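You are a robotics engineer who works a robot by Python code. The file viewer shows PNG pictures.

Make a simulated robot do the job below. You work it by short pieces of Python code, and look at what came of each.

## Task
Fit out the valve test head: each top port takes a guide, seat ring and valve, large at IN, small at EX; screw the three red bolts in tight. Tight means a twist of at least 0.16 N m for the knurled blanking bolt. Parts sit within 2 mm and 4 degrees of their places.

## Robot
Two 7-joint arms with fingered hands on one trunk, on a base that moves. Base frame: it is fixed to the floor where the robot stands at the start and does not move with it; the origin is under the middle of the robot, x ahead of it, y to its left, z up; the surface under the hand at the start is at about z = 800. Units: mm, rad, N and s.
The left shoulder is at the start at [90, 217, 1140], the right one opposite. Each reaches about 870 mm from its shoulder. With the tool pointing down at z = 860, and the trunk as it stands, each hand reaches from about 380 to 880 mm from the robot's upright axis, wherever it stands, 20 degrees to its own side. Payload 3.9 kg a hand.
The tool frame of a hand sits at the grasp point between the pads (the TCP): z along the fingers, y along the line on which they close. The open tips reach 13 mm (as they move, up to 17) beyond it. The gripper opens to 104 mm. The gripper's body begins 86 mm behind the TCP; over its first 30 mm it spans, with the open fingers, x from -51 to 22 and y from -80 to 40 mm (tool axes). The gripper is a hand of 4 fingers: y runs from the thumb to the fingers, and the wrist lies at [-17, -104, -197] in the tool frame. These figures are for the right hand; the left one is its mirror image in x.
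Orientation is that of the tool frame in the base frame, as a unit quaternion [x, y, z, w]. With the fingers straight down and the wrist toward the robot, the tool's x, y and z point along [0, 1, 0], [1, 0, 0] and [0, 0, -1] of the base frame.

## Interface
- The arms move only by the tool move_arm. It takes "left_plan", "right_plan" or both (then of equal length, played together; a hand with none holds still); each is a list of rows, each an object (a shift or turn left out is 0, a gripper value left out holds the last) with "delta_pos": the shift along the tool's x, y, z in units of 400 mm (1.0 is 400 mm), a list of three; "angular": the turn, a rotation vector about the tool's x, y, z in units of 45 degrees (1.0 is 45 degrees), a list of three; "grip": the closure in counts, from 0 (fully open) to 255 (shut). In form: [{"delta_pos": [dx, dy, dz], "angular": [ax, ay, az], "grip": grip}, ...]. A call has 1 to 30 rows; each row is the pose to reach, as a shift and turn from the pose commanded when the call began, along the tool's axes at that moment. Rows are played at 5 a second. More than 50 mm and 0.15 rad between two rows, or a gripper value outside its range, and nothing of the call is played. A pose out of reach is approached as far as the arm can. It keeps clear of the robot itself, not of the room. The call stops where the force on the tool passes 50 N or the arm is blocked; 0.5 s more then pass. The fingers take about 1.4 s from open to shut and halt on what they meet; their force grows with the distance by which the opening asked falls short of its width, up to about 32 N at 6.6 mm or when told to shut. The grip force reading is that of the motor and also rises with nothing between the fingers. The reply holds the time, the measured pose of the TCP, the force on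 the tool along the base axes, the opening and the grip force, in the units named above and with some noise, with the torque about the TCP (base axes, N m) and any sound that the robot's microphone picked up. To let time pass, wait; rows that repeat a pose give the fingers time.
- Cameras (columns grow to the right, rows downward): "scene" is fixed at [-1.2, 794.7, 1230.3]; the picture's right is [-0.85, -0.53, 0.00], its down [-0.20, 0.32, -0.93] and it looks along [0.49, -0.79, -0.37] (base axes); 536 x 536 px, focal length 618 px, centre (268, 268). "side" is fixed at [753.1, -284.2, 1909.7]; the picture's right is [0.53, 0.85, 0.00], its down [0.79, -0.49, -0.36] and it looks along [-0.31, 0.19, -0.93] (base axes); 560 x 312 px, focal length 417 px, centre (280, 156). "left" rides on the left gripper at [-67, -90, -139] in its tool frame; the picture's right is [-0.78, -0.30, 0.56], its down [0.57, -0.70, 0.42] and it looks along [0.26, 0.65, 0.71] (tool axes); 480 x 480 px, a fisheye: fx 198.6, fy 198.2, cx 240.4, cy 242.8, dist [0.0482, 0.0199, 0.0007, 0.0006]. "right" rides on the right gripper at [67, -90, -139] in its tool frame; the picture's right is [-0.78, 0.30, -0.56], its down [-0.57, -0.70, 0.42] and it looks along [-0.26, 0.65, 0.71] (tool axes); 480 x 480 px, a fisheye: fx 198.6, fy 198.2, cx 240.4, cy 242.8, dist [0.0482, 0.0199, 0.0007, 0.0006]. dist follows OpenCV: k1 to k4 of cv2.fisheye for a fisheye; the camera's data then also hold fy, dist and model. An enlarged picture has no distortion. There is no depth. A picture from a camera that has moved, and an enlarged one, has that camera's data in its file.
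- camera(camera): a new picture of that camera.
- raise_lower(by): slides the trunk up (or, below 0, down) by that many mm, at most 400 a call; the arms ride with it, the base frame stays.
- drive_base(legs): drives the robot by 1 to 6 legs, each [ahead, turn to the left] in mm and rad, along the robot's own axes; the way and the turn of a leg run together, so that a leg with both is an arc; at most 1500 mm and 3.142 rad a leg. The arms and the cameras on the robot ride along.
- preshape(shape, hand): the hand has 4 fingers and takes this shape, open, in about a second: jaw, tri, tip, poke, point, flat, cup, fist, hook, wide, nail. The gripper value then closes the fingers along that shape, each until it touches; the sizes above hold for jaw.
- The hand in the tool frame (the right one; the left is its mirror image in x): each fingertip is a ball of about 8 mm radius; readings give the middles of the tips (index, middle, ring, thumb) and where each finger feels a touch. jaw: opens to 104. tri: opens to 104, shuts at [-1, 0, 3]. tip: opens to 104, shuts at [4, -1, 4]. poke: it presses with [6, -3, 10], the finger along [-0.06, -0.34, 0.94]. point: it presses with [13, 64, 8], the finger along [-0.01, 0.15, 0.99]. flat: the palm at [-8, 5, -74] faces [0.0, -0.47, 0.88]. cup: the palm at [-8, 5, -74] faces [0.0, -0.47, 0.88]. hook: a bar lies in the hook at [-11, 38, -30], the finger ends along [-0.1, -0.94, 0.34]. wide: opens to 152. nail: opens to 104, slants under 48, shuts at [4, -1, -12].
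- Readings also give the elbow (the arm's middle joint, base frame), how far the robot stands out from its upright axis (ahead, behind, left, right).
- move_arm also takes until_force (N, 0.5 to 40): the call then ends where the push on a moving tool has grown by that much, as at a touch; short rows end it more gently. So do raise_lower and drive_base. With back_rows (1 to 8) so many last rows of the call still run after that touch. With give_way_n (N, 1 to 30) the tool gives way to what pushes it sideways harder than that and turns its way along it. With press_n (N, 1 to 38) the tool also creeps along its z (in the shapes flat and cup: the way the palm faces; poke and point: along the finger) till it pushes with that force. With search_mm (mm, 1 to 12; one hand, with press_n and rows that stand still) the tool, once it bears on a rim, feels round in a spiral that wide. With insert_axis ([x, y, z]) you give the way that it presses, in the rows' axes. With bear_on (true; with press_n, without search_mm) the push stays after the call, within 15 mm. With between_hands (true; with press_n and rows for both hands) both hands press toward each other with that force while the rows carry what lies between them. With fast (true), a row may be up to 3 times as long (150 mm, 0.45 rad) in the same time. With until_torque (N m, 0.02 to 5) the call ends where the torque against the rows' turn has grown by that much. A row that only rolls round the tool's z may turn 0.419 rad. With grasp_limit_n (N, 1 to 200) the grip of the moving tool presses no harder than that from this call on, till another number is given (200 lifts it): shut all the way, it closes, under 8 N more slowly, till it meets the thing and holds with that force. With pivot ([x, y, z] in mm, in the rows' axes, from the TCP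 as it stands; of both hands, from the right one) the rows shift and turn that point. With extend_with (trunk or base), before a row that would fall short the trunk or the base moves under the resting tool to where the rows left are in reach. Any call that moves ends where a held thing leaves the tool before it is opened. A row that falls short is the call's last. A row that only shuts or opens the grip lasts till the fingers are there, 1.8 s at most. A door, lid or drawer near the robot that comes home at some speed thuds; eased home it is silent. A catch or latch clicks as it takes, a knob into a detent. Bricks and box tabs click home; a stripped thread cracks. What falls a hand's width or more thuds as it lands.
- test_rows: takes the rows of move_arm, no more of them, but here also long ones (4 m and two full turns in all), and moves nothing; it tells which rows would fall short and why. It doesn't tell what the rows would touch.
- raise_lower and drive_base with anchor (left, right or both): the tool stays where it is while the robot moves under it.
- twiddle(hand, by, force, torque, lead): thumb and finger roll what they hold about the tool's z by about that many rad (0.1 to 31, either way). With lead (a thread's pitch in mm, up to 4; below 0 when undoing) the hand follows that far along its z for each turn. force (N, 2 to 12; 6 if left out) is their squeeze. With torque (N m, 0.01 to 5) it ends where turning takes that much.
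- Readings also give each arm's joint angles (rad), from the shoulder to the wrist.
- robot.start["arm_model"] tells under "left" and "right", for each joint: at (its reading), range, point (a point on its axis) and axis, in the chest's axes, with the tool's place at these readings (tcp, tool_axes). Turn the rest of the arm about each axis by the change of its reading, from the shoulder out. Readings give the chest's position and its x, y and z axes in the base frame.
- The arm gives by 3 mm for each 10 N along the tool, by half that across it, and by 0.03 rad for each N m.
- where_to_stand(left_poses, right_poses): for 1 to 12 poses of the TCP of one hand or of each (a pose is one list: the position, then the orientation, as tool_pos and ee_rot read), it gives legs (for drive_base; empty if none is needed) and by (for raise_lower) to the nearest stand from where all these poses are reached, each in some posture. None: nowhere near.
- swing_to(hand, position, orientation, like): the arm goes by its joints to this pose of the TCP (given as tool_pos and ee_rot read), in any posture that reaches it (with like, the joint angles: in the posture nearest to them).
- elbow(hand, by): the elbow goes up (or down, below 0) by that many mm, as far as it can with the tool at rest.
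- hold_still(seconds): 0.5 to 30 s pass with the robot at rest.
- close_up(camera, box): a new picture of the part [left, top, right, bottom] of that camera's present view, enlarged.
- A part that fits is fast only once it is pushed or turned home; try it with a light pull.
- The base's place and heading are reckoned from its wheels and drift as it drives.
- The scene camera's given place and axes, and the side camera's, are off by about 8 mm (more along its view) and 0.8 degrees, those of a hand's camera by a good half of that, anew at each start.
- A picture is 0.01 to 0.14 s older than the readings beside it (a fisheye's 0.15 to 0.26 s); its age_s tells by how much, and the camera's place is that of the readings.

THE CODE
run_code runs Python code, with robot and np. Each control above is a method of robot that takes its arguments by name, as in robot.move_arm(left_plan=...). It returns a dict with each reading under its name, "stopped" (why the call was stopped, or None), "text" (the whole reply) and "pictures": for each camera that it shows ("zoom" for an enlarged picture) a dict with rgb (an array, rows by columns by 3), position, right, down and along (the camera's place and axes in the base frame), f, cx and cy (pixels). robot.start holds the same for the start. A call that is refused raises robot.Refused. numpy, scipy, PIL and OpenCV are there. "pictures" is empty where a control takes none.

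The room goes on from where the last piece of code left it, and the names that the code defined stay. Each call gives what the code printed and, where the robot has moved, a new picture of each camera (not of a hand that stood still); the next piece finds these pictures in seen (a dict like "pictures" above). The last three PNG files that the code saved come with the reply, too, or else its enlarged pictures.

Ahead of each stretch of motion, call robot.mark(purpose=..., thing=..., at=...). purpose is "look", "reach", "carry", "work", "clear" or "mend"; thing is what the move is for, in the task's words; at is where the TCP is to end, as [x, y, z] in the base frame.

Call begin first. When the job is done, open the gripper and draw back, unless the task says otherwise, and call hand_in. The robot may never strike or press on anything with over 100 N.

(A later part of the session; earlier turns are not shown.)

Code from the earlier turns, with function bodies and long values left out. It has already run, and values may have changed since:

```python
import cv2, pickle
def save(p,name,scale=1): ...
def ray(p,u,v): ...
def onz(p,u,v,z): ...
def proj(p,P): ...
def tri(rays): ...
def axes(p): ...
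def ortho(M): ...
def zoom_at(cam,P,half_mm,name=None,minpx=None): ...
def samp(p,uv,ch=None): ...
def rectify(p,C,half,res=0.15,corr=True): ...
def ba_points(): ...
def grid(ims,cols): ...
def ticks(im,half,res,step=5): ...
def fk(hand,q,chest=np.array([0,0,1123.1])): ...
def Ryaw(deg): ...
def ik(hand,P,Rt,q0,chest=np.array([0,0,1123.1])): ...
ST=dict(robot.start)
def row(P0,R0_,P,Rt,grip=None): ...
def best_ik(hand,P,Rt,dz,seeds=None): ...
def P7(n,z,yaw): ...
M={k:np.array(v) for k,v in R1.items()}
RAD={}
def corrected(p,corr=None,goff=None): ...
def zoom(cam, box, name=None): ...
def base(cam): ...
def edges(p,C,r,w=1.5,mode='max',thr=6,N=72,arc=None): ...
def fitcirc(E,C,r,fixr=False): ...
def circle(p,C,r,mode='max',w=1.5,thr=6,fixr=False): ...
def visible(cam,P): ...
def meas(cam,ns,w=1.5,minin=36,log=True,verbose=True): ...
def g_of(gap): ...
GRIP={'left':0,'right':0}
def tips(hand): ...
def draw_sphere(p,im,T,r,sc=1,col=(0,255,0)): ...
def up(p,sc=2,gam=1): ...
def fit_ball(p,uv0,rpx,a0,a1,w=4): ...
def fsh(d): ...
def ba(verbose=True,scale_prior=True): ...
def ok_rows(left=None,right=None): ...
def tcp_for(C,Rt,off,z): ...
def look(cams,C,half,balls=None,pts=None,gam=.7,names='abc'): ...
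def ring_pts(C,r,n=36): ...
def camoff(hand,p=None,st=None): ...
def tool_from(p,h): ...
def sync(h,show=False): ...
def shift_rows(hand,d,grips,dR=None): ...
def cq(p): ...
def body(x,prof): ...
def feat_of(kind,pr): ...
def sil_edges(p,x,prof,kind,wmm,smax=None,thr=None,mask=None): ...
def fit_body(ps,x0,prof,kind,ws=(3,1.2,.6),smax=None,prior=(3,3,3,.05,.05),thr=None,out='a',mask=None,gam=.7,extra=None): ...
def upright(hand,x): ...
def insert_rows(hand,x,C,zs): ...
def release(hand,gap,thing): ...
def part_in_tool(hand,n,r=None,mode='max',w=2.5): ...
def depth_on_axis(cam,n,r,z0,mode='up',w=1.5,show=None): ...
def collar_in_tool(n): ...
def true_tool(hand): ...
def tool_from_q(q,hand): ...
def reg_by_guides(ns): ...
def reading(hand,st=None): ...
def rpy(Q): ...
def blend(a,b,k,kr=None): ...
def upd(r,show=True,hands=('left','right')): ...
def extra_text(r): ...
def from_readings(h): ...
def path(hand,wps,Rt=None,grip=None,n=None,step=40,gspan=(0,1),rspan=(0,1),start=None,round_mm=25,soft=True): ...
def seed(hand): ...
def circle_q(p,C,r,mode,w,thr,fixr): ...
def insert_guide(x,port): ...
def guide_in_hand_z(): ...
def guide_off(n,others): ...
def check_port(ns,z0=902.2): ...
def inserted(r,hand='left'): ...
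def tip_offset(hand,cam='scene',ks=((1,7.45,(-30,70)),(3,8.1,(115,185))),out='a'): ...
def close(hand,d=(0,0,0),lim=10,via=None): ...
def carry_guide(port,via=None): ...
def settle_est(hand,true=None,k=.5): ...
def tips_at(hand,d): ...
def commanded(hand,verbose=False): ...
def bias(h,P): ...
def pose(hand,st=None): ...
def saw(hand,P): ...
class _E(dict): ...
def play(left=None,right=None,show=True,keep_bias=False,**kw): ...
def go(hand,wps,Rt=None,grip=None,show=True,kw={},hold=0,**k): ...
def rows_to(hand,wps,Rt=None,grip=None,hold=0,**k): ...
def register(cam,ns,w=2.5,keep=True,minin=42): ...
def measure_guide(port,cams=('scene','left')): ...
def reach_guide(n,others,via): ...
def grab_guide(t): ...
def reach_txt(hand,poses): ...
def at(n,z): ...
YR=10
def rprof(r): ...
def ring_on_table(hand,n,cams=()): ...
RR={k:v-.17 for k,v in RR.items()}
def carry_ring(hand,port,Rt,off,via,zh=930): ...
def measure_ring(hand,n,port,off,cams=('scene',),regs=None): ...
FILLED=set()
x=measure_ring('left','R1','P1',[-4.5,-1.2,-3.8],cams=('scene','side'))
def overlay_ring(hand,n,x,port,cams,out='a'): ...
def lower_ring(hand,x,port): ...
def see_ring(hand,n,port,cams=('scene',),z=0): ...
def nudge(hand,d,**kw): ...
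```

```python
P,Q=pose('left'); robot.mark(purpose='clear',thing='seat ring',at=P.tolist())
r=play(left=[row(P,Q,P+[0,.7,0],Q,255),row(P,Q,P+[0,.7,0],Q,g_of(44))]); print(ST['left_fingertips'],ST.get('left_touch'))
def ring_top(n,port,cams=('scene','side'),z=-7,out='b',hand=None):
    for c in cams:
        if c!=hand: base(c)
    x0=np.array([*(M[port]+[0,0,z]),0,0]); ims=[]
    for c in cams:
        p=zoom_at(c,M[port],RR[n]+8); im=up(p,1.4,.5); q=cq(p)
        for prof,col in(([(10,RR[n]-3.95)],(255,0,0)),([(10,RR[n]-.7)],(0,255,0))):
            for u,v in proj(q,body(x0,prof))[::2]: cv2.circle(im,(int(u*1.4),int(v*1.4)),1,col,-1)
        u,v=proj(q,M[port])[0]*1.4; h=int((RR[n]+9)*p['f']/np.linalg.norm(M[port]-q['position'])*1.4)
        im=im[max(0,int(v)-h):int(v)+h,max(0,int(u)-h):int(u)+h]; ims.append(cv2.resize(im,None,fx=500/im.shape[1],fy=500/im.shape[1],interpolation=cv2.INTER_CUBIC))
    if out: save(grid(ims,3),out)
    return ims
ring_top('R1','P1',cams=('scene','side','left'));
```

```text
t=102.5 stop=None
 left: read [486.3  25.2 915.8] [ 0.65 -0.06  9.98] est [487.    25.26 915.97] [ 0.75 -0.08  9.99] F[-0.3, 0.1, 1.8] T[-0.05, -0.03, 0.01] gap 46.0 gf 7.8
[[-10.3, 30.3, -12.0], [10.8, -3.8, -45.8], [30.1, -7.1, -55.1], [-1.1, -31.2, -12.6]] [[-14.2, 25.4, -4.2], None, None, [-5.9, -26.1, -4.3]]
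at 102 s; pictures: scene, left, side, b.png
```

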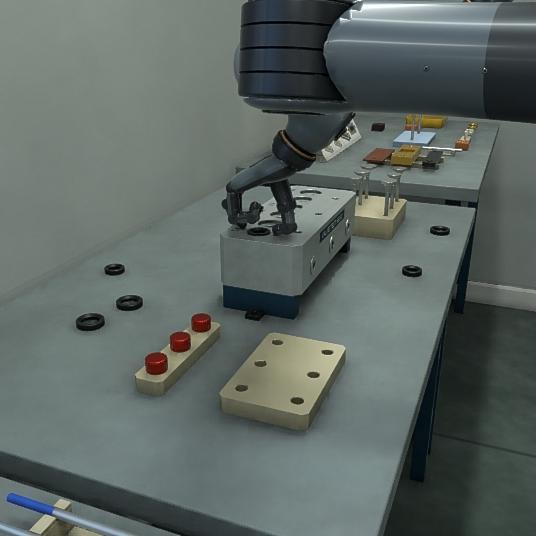

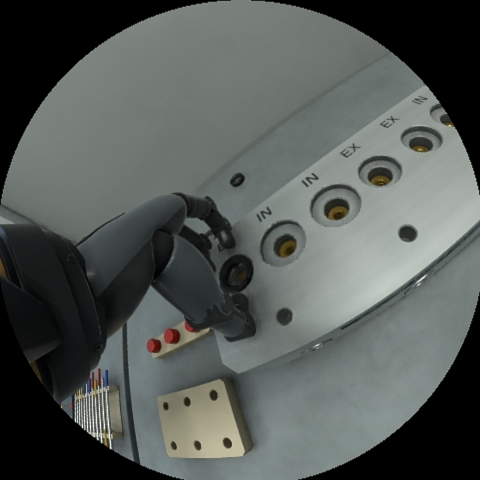

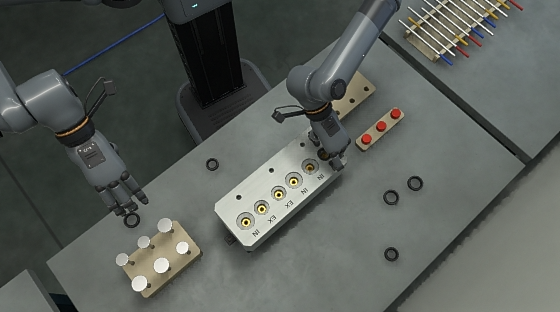

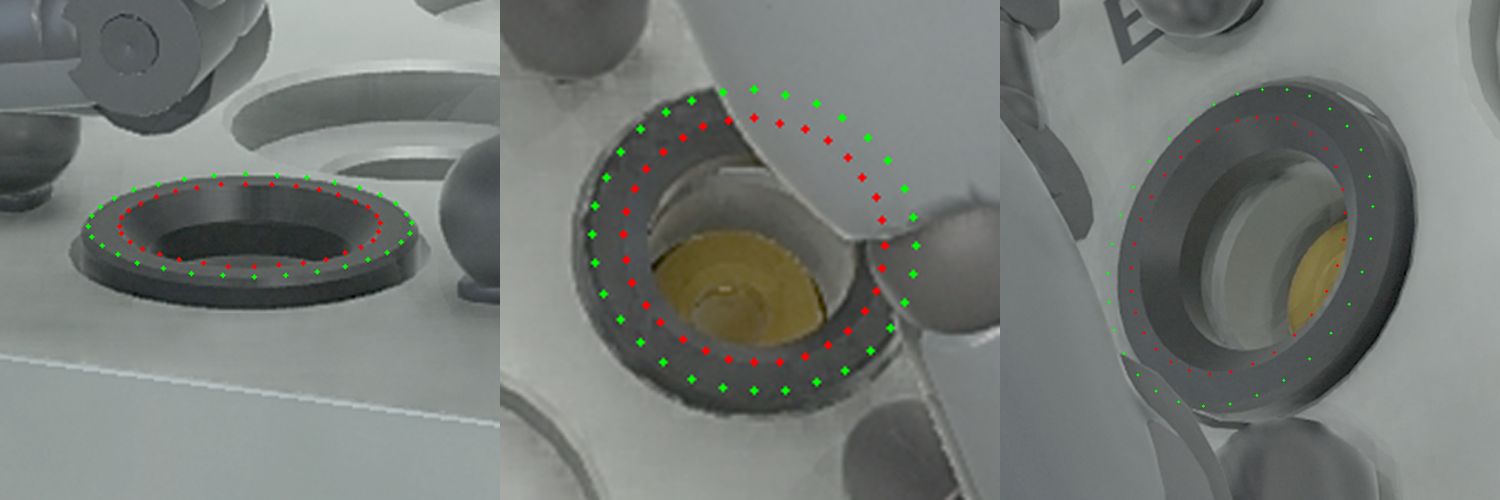

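```python
FILLED.add('P1')
OFFR={'left':np.array([-5.0,-1.0,0]),'right':np.array([5.0,-1.0,0])}
def reach_ring(hand,n,Rt,via,gap=47.5,lift=30):
    P,Q=pose(hand); Pr=tcp_for(M[n],Rt,OFFR[hand],814)
    robot.mark(purpose='reach',thing='seat ring',at=[Pr[0],Pr[1],796])
    r=go(hand,([P+[0,0,lift]] if lift else [])+via+[Pr+[0,0,45],Pr],Rt,grip=g_of(gap),step=42,rspan=(.1,.8),gspan=(0,.02),hold=1)
    print(ST[hand+'_fingertips'])
    return r
def ring_on_table(hand,n):
    seed(hand); p=zoom_at(hand,M[n]-[0,0,5],RR[n]+10); x0=np.array([*(M[n]-[0,0,10]),0,0])
    x=fit_body([p],x0,rprof(RR[n]),'dark',ws=(4,1.5,.6),prior=(4,4,.02,.0005,.0005),thr=6,gam=.5)
    P,Q=pose(hand); t=Q.T@(x[:3]-P); print(' ring seen - map',x[:3]-x0[:3],'in tool',t); return t
r=reach_ring('left','R3',Ryaw(YR),via=[[570,100,945]])
t=ring_on_table('left','R3')
```

```text
t=105.2 stop=None
 left: read [654.7 147.  813.3] [ 0.07 -0.09  9.98] est [656.41 146.87 814.  ] [ 0.  0. 10.] F[0.4, -0.5, 0.0] T[0.0, 0.01, 0.01] gap 47.3 gf 0.1
[[-10.3, 30.3, -12.0], [10.8, -3.8, -45.8], [29.8, -7.0, -54.5], [0.2, -32.5, -11.9]]
 fit [656.37 140.62 800.2 ] lean deg [-0.02 -0.  ] sd [0.02 0.02 0.02] [0.03 0.03] [('left', 207, 228, np.float64(0.02))]
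 ring seen - map [ 0.08 -1.15  0.01] in tool [-6.15 -1.13 13.8 ]
at 105 s; pictures: scene, left, side, a.png
```

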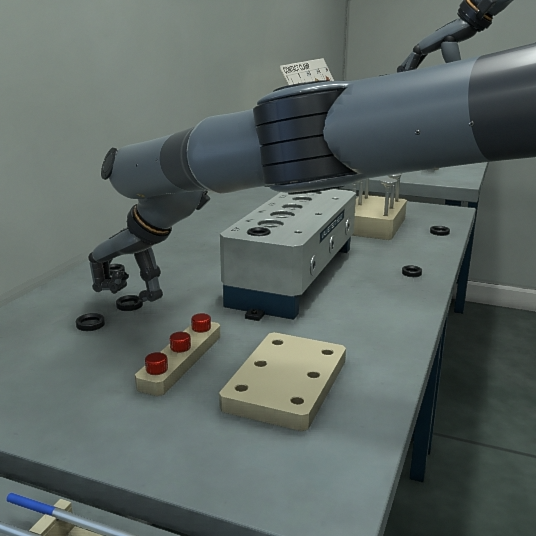

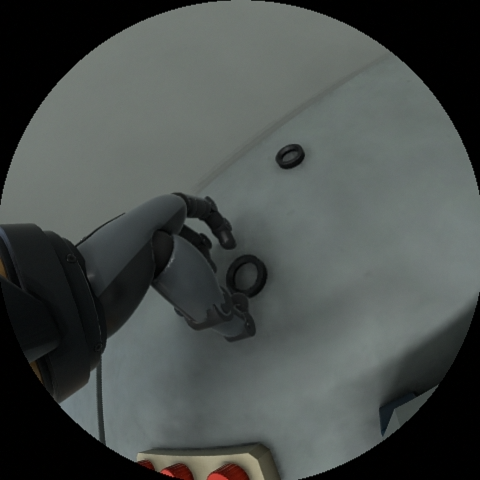

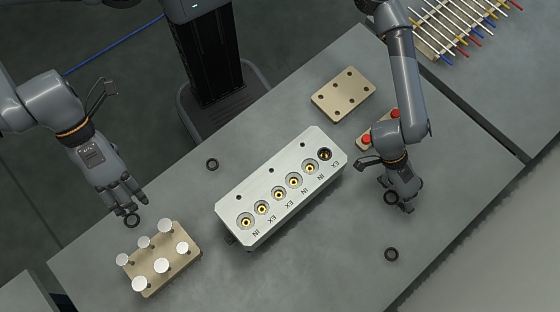

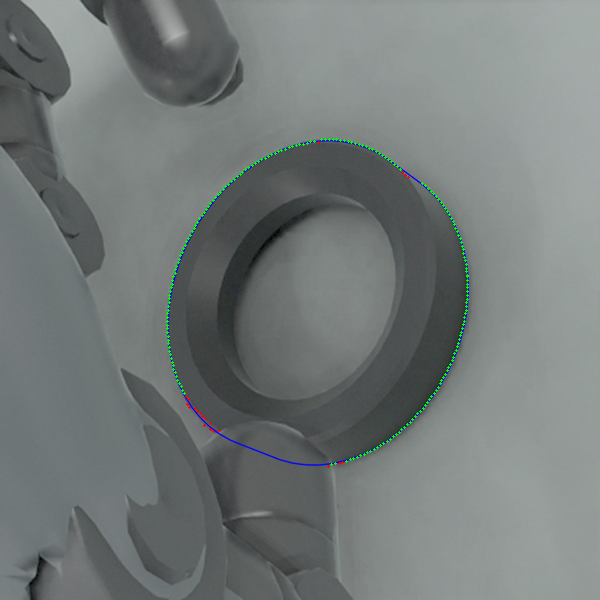

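```python
def grab_ring(hand,t,lim=8):
    P,Q=pose(hand); d=Q@(t-OFFR[hand])*.8; T_=np.array([P[0]+d[0],P[1]+d[1],798.0]); print(' shift',d[:2])
    g=GRIP[hand]
    r=play(**{hand:[row(P,Q,[T_[0],T_[1],z],Q,g) for z in(810,804,800,798)]},show=False)
    if abs(ST[hand+'_ft_force'][2])>3: print('unexpected force',ST[hand+'_ft_force']); return None
    r=play(**{hand:shift_rows(hand,[0,0,0],[g,g])},press_n=3,keep_bias=True); print(ST.get(hand+'_touch'))
    if reading(hand)[0][2]>800: print('too high'); return None
    r=play(**{hand:shift_rows(hand,[0,0,0],[255])},press_n=3,grasp_limit_n=lim); print(ST[hand+'_fingertips'],ST.get(hand+'_touch'))
    return r
def held(hand,lo,hi):
    tc=ST.get(hand+'_touch') or []
    return lo<ST[hand+'_finger_gap']<hi and sum(t is not None for t in tc)>=2
r=grab_ring('left',t)
if r and held('left',32,42):
    carry_ring('left','P3',Ryaw(YR),[-3.8,-1.0,0],via=[[590,70,952]],zh=925)
    x=measure_ring('left','R3','P3',[-4,-1.0,-3.3],cams=('scene',))
```

```text
shift [ 0.06 -0.92]
  (commanded pose read back) [654.47 146.13 794.8 ]
t=107.0 stop=None
 left: read [655.3 146.1 796.5] [ 0.07 -0.09  9.98] est [656.17 146.2  795.59] [-0.02 -0.   10.02] F[0.2, -0.4, 3.1] T[-0.02, 0.1, -0.03] gap 47.3 gf 0.1
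[None, None, None, [-5.9, -27.6, -3.6]]
  (commanded pose read back) [654.69 146.27 794.55]
t=107.7 stop=None
 left: read [655.8 145.9 796.4] [-0.01 -0.16  9.98] est [656.39 146.35 795.34] [-0.01 -0.01 10.01] F[-0.1, 0.2, 2.8] T[-0.07, -0.01, 0.0] gap 39.4 gf 7.3
[[-9.9, 25.5, -11.8], [10.8, -3.8, -45.8], [29.8, -7.0, -54.5], [-0.9, -29.5, -13.1]] [[-12.0, 21.6, -7.7], None, None, [-1.9, -22.2, -11.1]]
t=111.5 stop=None
 left: read [503.1 -76.8 925.7] [ 0.07 -0.09  9.98] est [504.53 -77.13 925.  ] [ 0.  0. 10.] F[-0.2, 0.0, 0.2] T[-0.01, -0.01, 0.02] gap 36.3 gf 7.3
  [[-9.2, 24.7, -12.2], [11.6, -2.3, -56.7], [29.6, -4.7, -64.5], [0.4, -27.0, -12.7]] [[-8.9, 20.1, -12.1], None, None, [-1.0, -21.2, -13.4]]
 reg left ['P4', 'P5', 'P6', 'H1', 'H2', 'H3'] rms 0.22 true [504.57 -76.77 924.93] [0.25 0.13 9.97] true-est [ 0.05  0.36 -0.07] true-cmd [2.02 0.32 0.84] true-camread [ 1.38 -1.5   0.27]
 fit [503.96 -81.94 929.33] lean deg [ 1.84 -0.84] sd [0.03 0.02 0.02] [0.07 0.07] [('scene', 96, 100, np.float64(-0.03)), ('left', 120, 148, np.float64(-0.01))]
 bottom - port [-0.25 -0.9   8.95] in tool [-4.97 -1.51 -4.42]
at 112 s; pictures: scene, left, side, a.png
```

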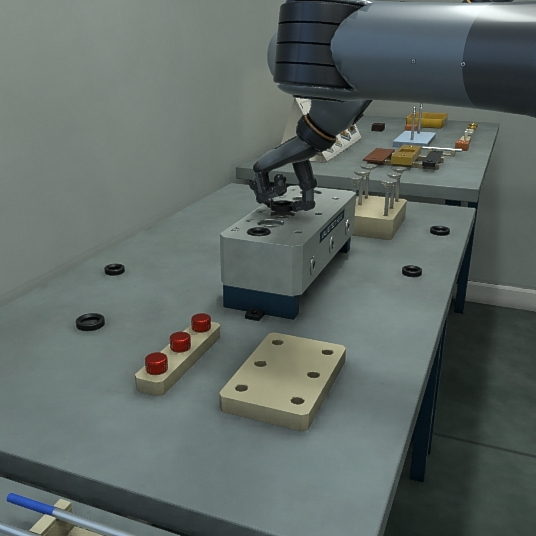

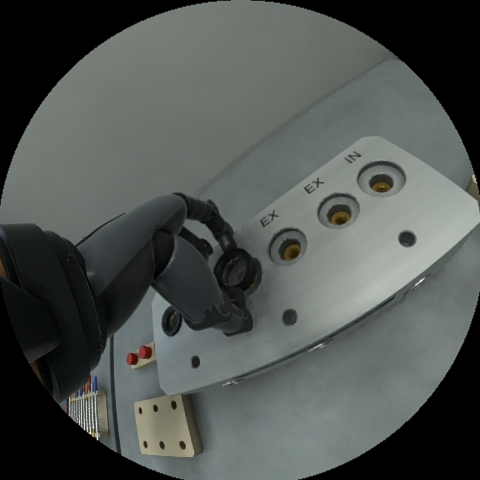

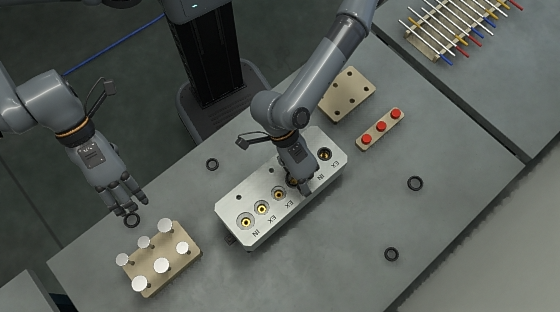

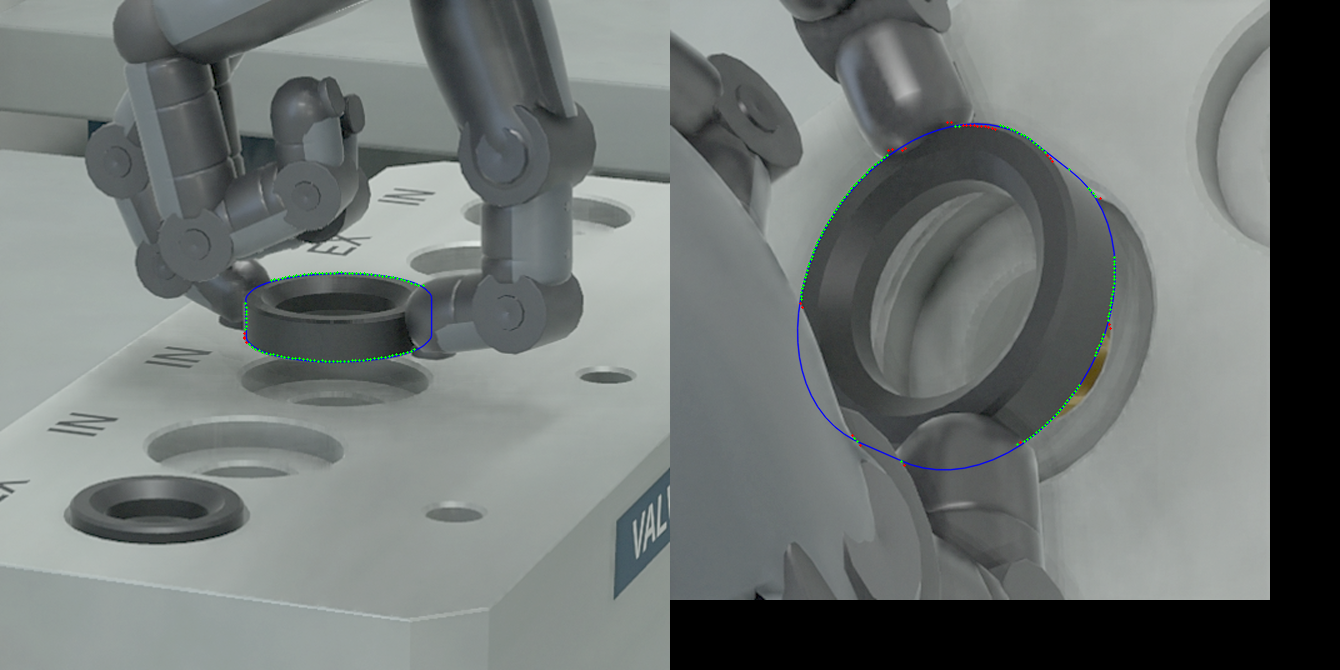

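```python
def lower_ring(hand,x,port):
    x=x.copy(); x[3:]*=.6
    P,Q=pose(hand); zc=P[2]-(x[2]-M[port][2])
    rows=insert_rows(hand,x,M[port],[zc+5,zc+2.5,zc+.8,zc-.7,zc-2.2]); ok_rows(**{hand:rows})
    return play(**{hand:rows},until_force=2.5)
r=lower_ring('left',x,'P3'); print(ST.get('left_touch'))
x2=see_ring('left','R3','P3')
```

```text
(commanded pose read back) [502.61 -76.47 915.33]
t=113.2 stop=stopped in row 5 (left hand): the force on the tool changed by as much as was asked; the commanded pose now lies on the row's line, as far along as the tool got
 left: read [504.3 -77.1 915.5] [-0.47 -0.69  9.82] est [504.62 -76.16 916.17] [-0.68 -1.   10.  ] F[-0.1, 0.2, 0.3] T[-0.01, -0.01, -0.04] gap 36.6 gf 7.4
  >> ["stopped in row 5 (left hand): the force on the tool changed by as much as was asked; the commanded pose now lies on the row's line, as far along as the tool got"]
[[-8.9, 20.3, -12.3], None, None, [-0.3, -22.5, -11.8]]
 reg left ['P4', 'P5', 'P6', 'H1', 'H2', 'H3'] rms 0.24 true [505.15 -76.93 915.81] [-0.48 -0.71  9.97] true-est [ 0.52 -0.77 -0.36] true-cmd [ 2.54 -0.46  0.48] true-camread [ 0.75 -0.06  1.35]
 fit [504.44 -81.93 919.91] lean deg [-3.68 -0.85] sd [0.03 0.03 0.03] [0.1  0.09] [('scene', 64, 81, np.float64(-0.05)), ('left', 117, 168, np.float64(0.01))]
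 bottom - port [ 0.23 -0.88 -0.47]
at 113 s; pictures: scene, left, side, a.png
```

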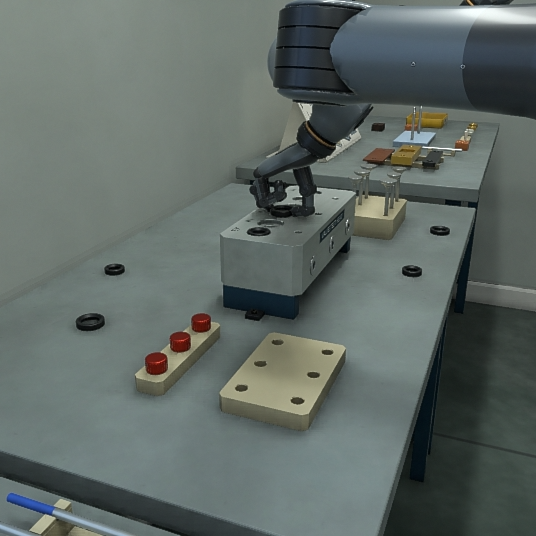

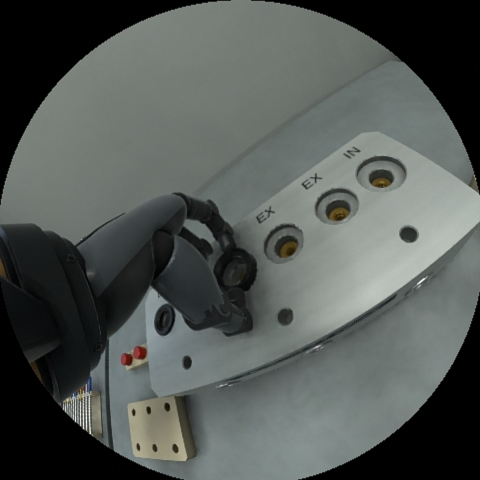

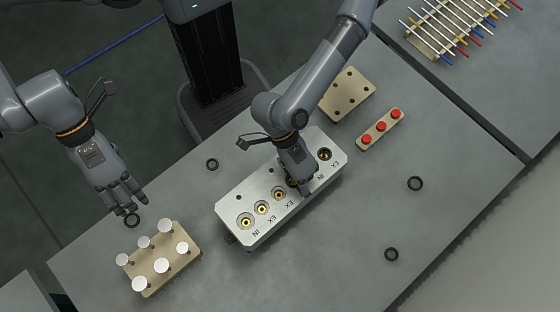

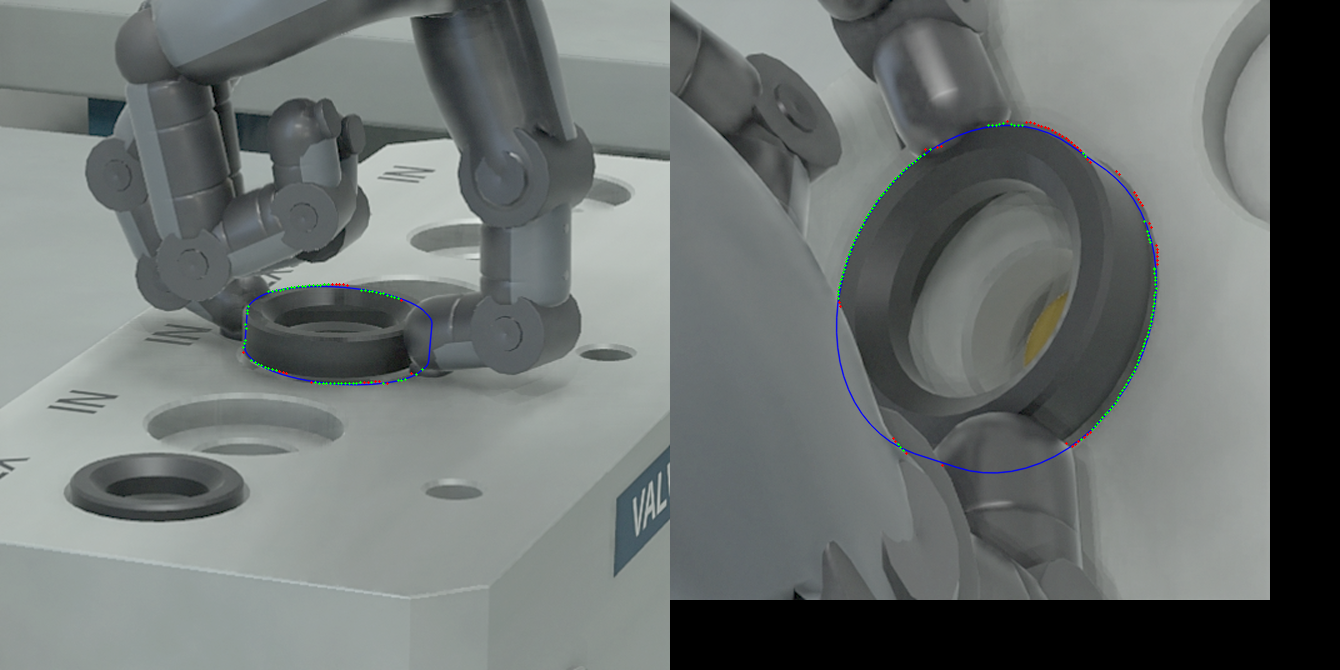

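```python
def drop_ring(hand,d,gap):
    P,Q=pose(hand); robot.mark(purpose='clear',thing='seat ring',at=P.tolist()); d=np.array([d[0],d[1],0])
    rows=([row(P,Q,P+d,Q,255)] if np.linalg.norm(d)>0 else [])+[row(P,Q,P+d,Q,g_of(gap))]
    r=play(**{hand:rows}); print(ST[hand+'_fingertips'],ST.get(hand+'_touch'))
drop_ring('left',[-.2,1.0],47.5)
ring_top('R3','P3',cams=('scene','side','left'));
```

```text
t=114.7 stop=None
 left: read [503.8 -75.6 915.6] [-0.63 -0.68  9.91] est [504.95 -75.93 915.81] [-0.68 -1.   10.  ] F[1.6, 0.1, 4.7] T[-0.04, 0.14, 0.01] gap 47.3 gf 0.0
[[-10.6, 30.2, -12.1], [11.6, -2.3, -56.7], [29.7, -4.0, -63.8], [0.9, -31.9, -13.1]] [None, None, None, [-5.1, -26.8, -4.1]]
at 115 s; pictures: scene, left, side, b.png
```

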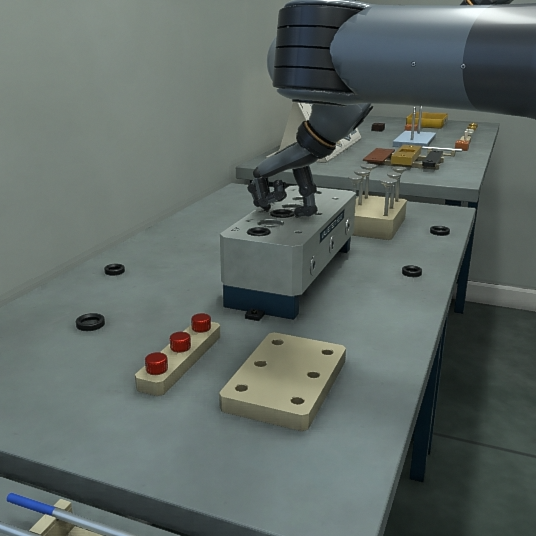

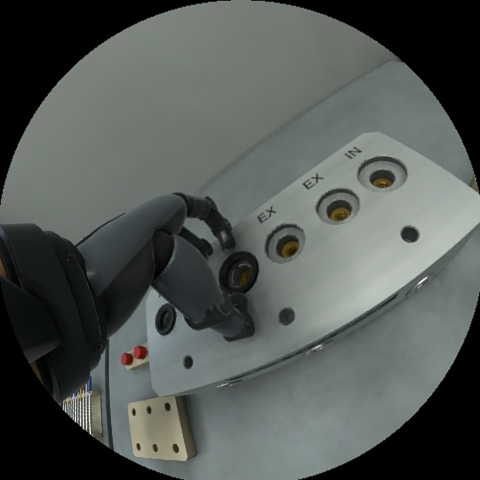

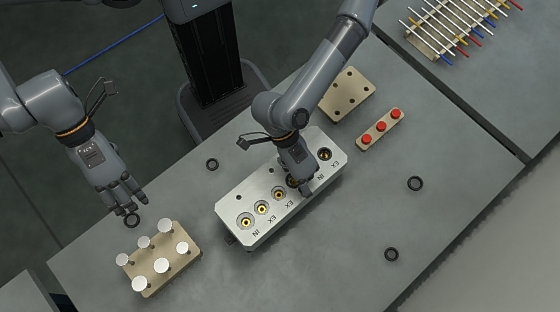

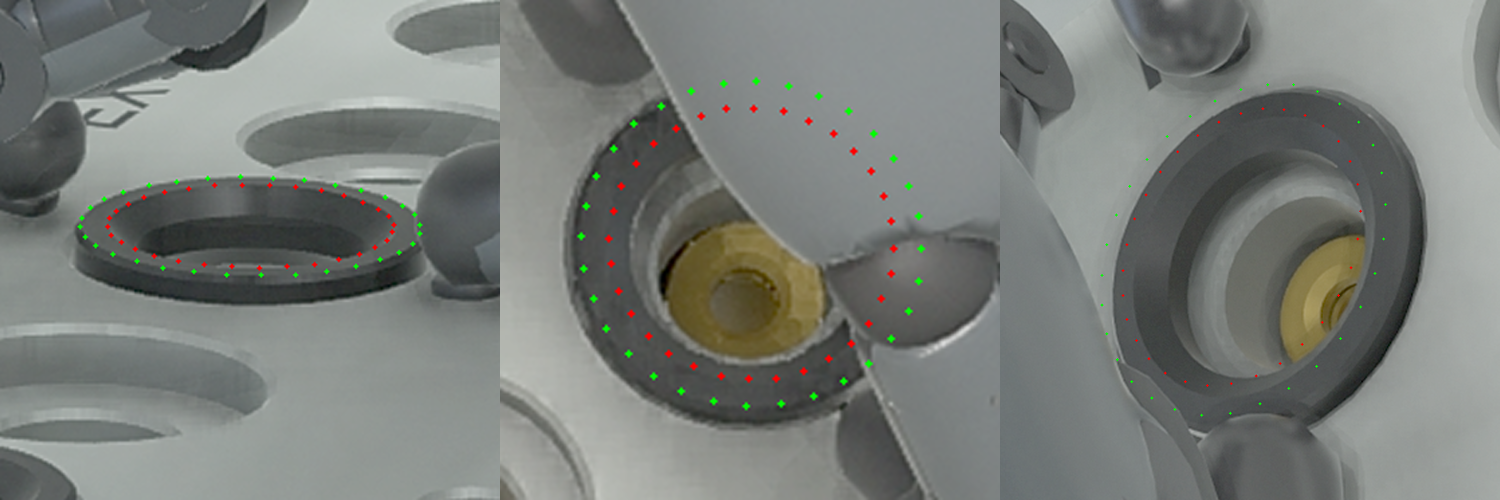

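```python
FILLED.add('P3')
r=reach_ring('left','R2',Ryaw(YR),via=[[585,90,945]])
t=ring_on_table('left','R2')
if np.linalg.norm((t-OFFR['left'])[:2])<3.5:
    r=grab_ring('left',t)
    if r and held('left',32,42):
        carry_ring('left','P2',Ryaw(YR),[-4.8,-1.3,0],via=[[570,110,952]],zh=926)
        x=measure_ring('left','R2','P2',[-4.8,-1.3,-4],cams=('scene',))
```

```text
t=118.1 stop=None
 left: read [658.2 229.3 813.1] [-0.25 -0.06  9.98] est [659.21 227.89 814.  ] [ 0.  0. 10.] F[0.7, 0.2, -0.6] T[-0.03, -0.01, 0.02] gap 47.2 gf 0.1
[[-10.6, 30.2, -12.1], [11.1, -2.2, -45.5], [30.4, -6.5, -53.8], [0.9, -31.9, -13.1]]
 fit [659.75 221.83 800.22] lean deg [-0.03 -0.03] sd [0.02 0.02 0.02] [0.03 0.03] [('left', 132, 226, np.float64(0.15))]
 ring seen - map [ 0.65 -0.96  0.03] in tool [-6.06 -0.52 13.77]
 shift [ 0.52 -0.77]
  (commanded pose read back) [657.8  227.14 794.73]
t=120.1 stop=None
 left: read [659.1 226.1 796.2] [-0.34 -0.13  9.66] est [659.66 227.2  795.42] [-0.02 -0.   10.  ] F[-0.9, 0.7, 3.1] T[-0.04, -0.02, -0.05] gap 47.4 gf 0.1
[[-14.6, 26.9, -4.4], None, None, [-5.7, -27.2, -4.3]]
  (commanded pose read back) [657.76 227.26 794.73]
t=120.8 stop=None
 left: read [658.7 228.3 795.9] [0.   0.   9.82] est [659.62 227.32 795.42] [-0.01 -0.   10.  ] F[0.9, 0.7, 1.8] T[-0.07, -0.01, 0.0] gap 39.5 gf 8.4
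[[-10.9, 25.4, -11.9], [11.1, -2.2, -45.5], [30.4, -6.5, -53.8], [0.4, -29.1, -13.3]] [[-10.8, 20.0, -7.8], None, None, [-2.1, -21.4, -10.1]]
t=124.6 stop=None
 left: read [494.1 -22.6 925.3] [0.09 0.07 9.9 ] est [495.36 -21.81 926.  ] [ 0.  0. 10.] F[0.3, 0.5, -0.1] T[-0.02, 0.01, -0.01] gap 36.6 gf 8.4
  [[-9.4, 25.5, -12.3], [11.3, -1.8, -58.0], [30.2, -2.7, -63.9], [0.4, -27.1, -12.4]] [[-8.4, 20.2, -12.0], None, None, [0.4, -20.6, -12.9]]
 reg left ['P4', 'P5', 'P6', 'H1', 'H2'] rms 0.23 true [494.87 -21.81 927.53] [0.28 0.13 9.89] true-est [-0.5   0.    1.53] true-cmd [1.37 0.01 2.35] true-camread [0.65 0.13 1.42]
 fit [495.02 -25.82 930.9 ] lean deg [ 0.23 -0.99] sd [0.03 0.02 0.02] [0.07 0.07] [('scene', 76, 89, np.float64(-0.01)), ('left', 136, 160, np.float64(0.01))]
 bottom - port [ 0.1   0.93 10.52] in tool [-3.97 -0.55 -3.39]
at 125 s; pictures: scene, left, side, a.png
```

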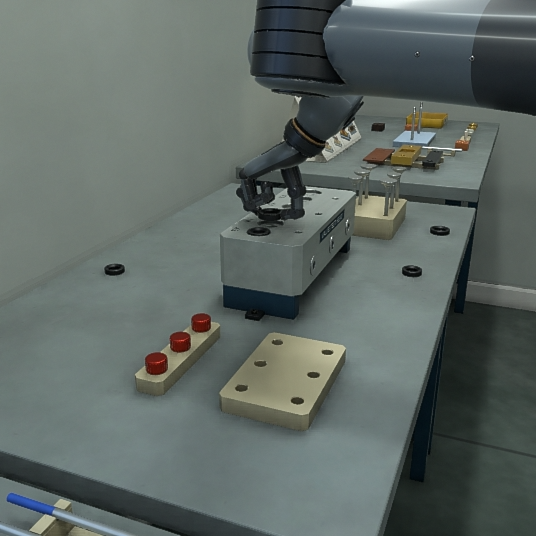

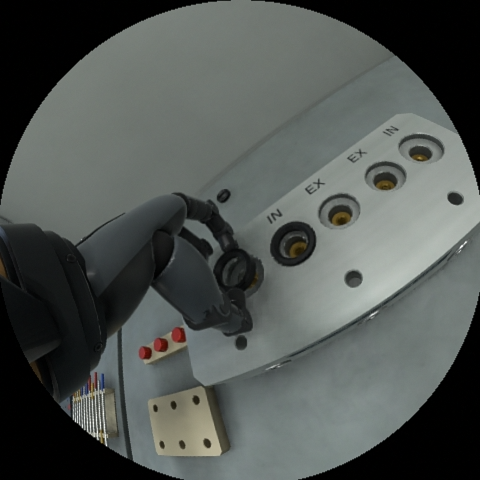

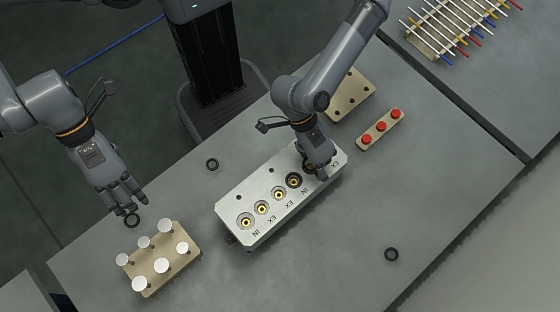

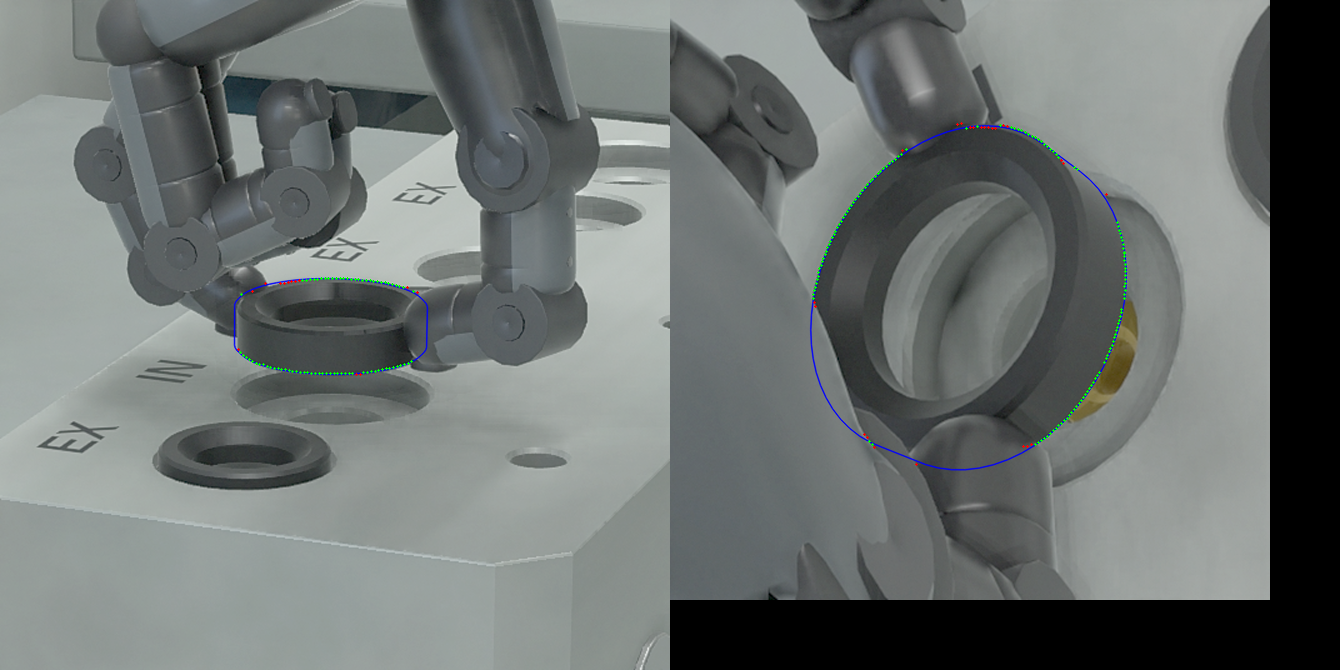

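```python
def ring_where(hand,port,tool_off):
    register(hand,[k for k in['P1','P2','P3','P4','P5','P6','H1','H2','H3'] if k!=port and k not in FILLED],minin=50,keep=False)
    P,Q=true_tool(hand); d=P+Q@tool_off-M[port]; print(' ring - port',d); return d
P,Q=true_tool('left'); toff=Q.T@(x[:3]-P)
xx=x.copy(); xx[1]-=.7
r=lower_ring('left',xx,'P2')
d=ring_where('left','P2',toff)
if np.linalg.norm(d[:2])<1.8 and d[2]<1.8:
    drop_ring('left',-d[:2] if np.linalg.norm(d[:2])>.7 else [0,0],47.5)
ring_top('R2','P2',cams=('scene','side','left'));
```

```text
(commanded pose read back) [493.4  -22.39 915.96]
t=126.2 stop=stopped in row 5 (left hand): the force on the tool changed by as much as was asked; the commanded pose now lies on the row's line, as far along as the tool got
 left: read [494.4 -22.2 915.5] [-0.41 -0.05  9.82] est [494.78 -22.38 918.3 ] [-0.6  -0.02 10.01] F[0.3, -0.9, 0.0] T[-0.01, 0.0, 0.01] gap 36.6 gf 8.6
  >> ["stopped in row 5 (left hand): the force on the tool changed by as much as was asked; the commanded pose now lies on the row's line, as far along as the tool got"]
 reg left ['P4', 'P5', 'H1', 'H2'] rms 0.38 true [495.54 -22.08 915.62] [-0.3   0.16  9.82] true-est [ 0.76  0.3  -2.68] true-cmd [ 2.13  0.31 -0.33] true-camread [ 0.52 -0.8   0.48]
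 ring - port [ 0.76  0.69 -1.35]
t=127.6 stop=None
 left: read [493.3 -22.3 916. ] [-0.41 -0.05  9.82] est [494.78 -22.77 915.62] [-0.6  -0.02 10.01] F[0.2, -0.1, 0.5] T[0.01, 0.01, -0.03] gap 47.9 gf 0.1
[[-10.3, 30.6, -11.7], [11.3, -1.8, -58.0], [30.2, -2.7, -63.9], [0.9, -32.9, -13.0]] [None, None, None, [-4.6, -28.3, -4.3]]
at 128 s; pictures: scene, left, side, b.png
```

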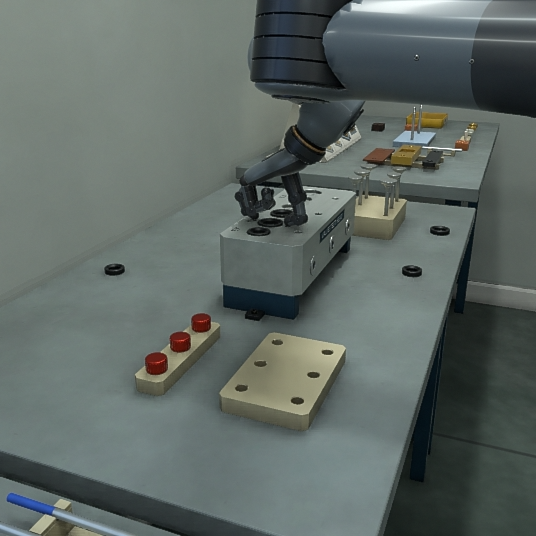

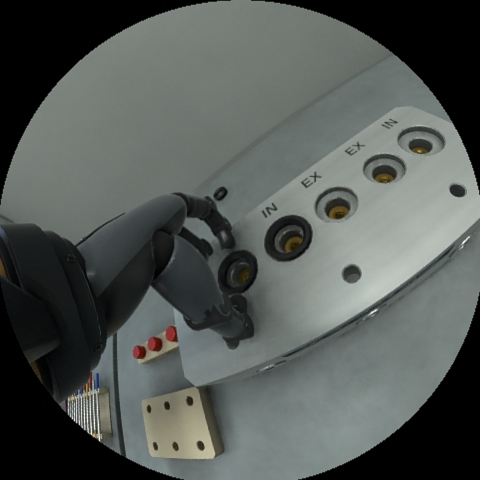

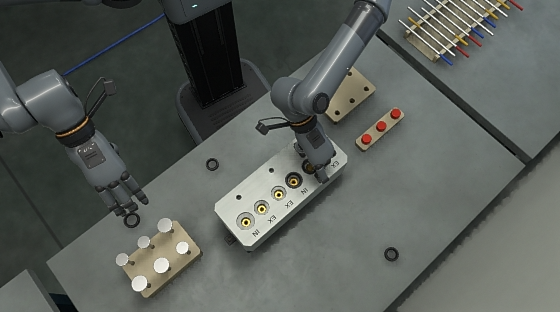

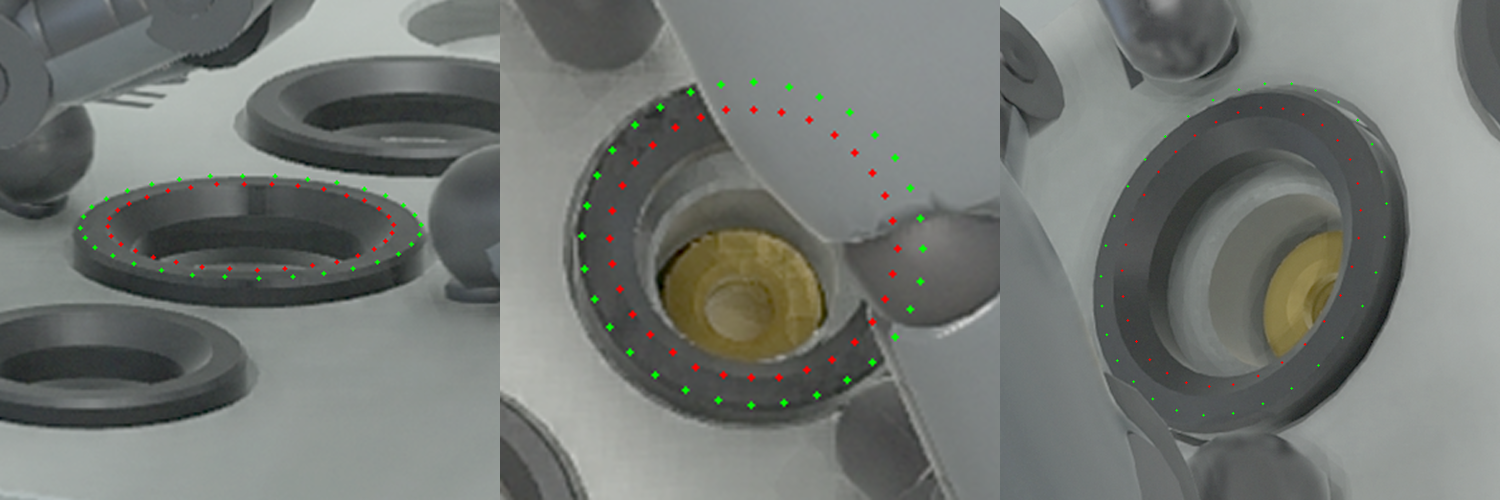

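```python
FILLED.add('P2')
Pr=tcp_for(M['R5'],Ryaw(0),OFFR['right'],816)
robot.mark(purpose='reach',thing='seat ring',at=[Pr[0],Pr[1],796])
P,Q=pose('left')
L=rows_to('left',[P+[0,0,40],[655,70,975]],Ryaw(YR),step=36)
Rr=rows_to('right',[[325,-250,960],Pr+[0,0,60],Pr],Ryaw(0),grip=g_of(46.5),step=40,gspan=(0,.3),hold=1)
ok_rows(L,Rr)
r=upd(robot.preshape(shape='nail',hand='right'),hands=['right']); GRIP['right']=0
r=play(L,Rr); print(ST['right_fingertips'],ST['right_joint angles'])
seed('right')
look(['scene','right'],M['R5']+[0,0,12],45,tips('right')[[0,1,3]],ring_pts(M['R5'],13.9),names='ac')
```

```text
t=128.5 stop=None
 right: read [ 368.  -405.1 1096.1] [-0.08  0.08 -0.  ] est [ 368.49 -404.65 1097.75] [ 0.07 -0.05  0.02] F[-0.3, 0.7, -0.4] T[0.01, 0.03, 0.01] gap 97.9 gf 0.0
t=131.5 stop=None
 left: read [654.2  69.1 974.9] [-0.09 -0.07  9.66] est [655.  70. 975.] [ 0.  0. 10.] F[0.1, 0.3, -0.5] T[0.01, -0.02, 0.01] gap 47.5 gf 0.2
 right: read [ 317.1 -233.7  813.8] [-0.08  0.08 -0.  ] est [ 317.73 -232.73  816.  ] [-0.  0. -0.] F[0.5, 0.2, 0.2] T[0.02, -0.02, -0.04] gap 46.0 gf 0.0
[[10.1, 30.1, -13.0], [-10.3, -4.3, -46.8], [-30.4, -7.8, -53.2], [-0.3, -32.2, -12.6]] [1.307, 1.573, -1.794, 2.321, -2.594, 0.833, -1.6]
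at 132 s; pictures: scene, right, left, side, a.png, c.png
```

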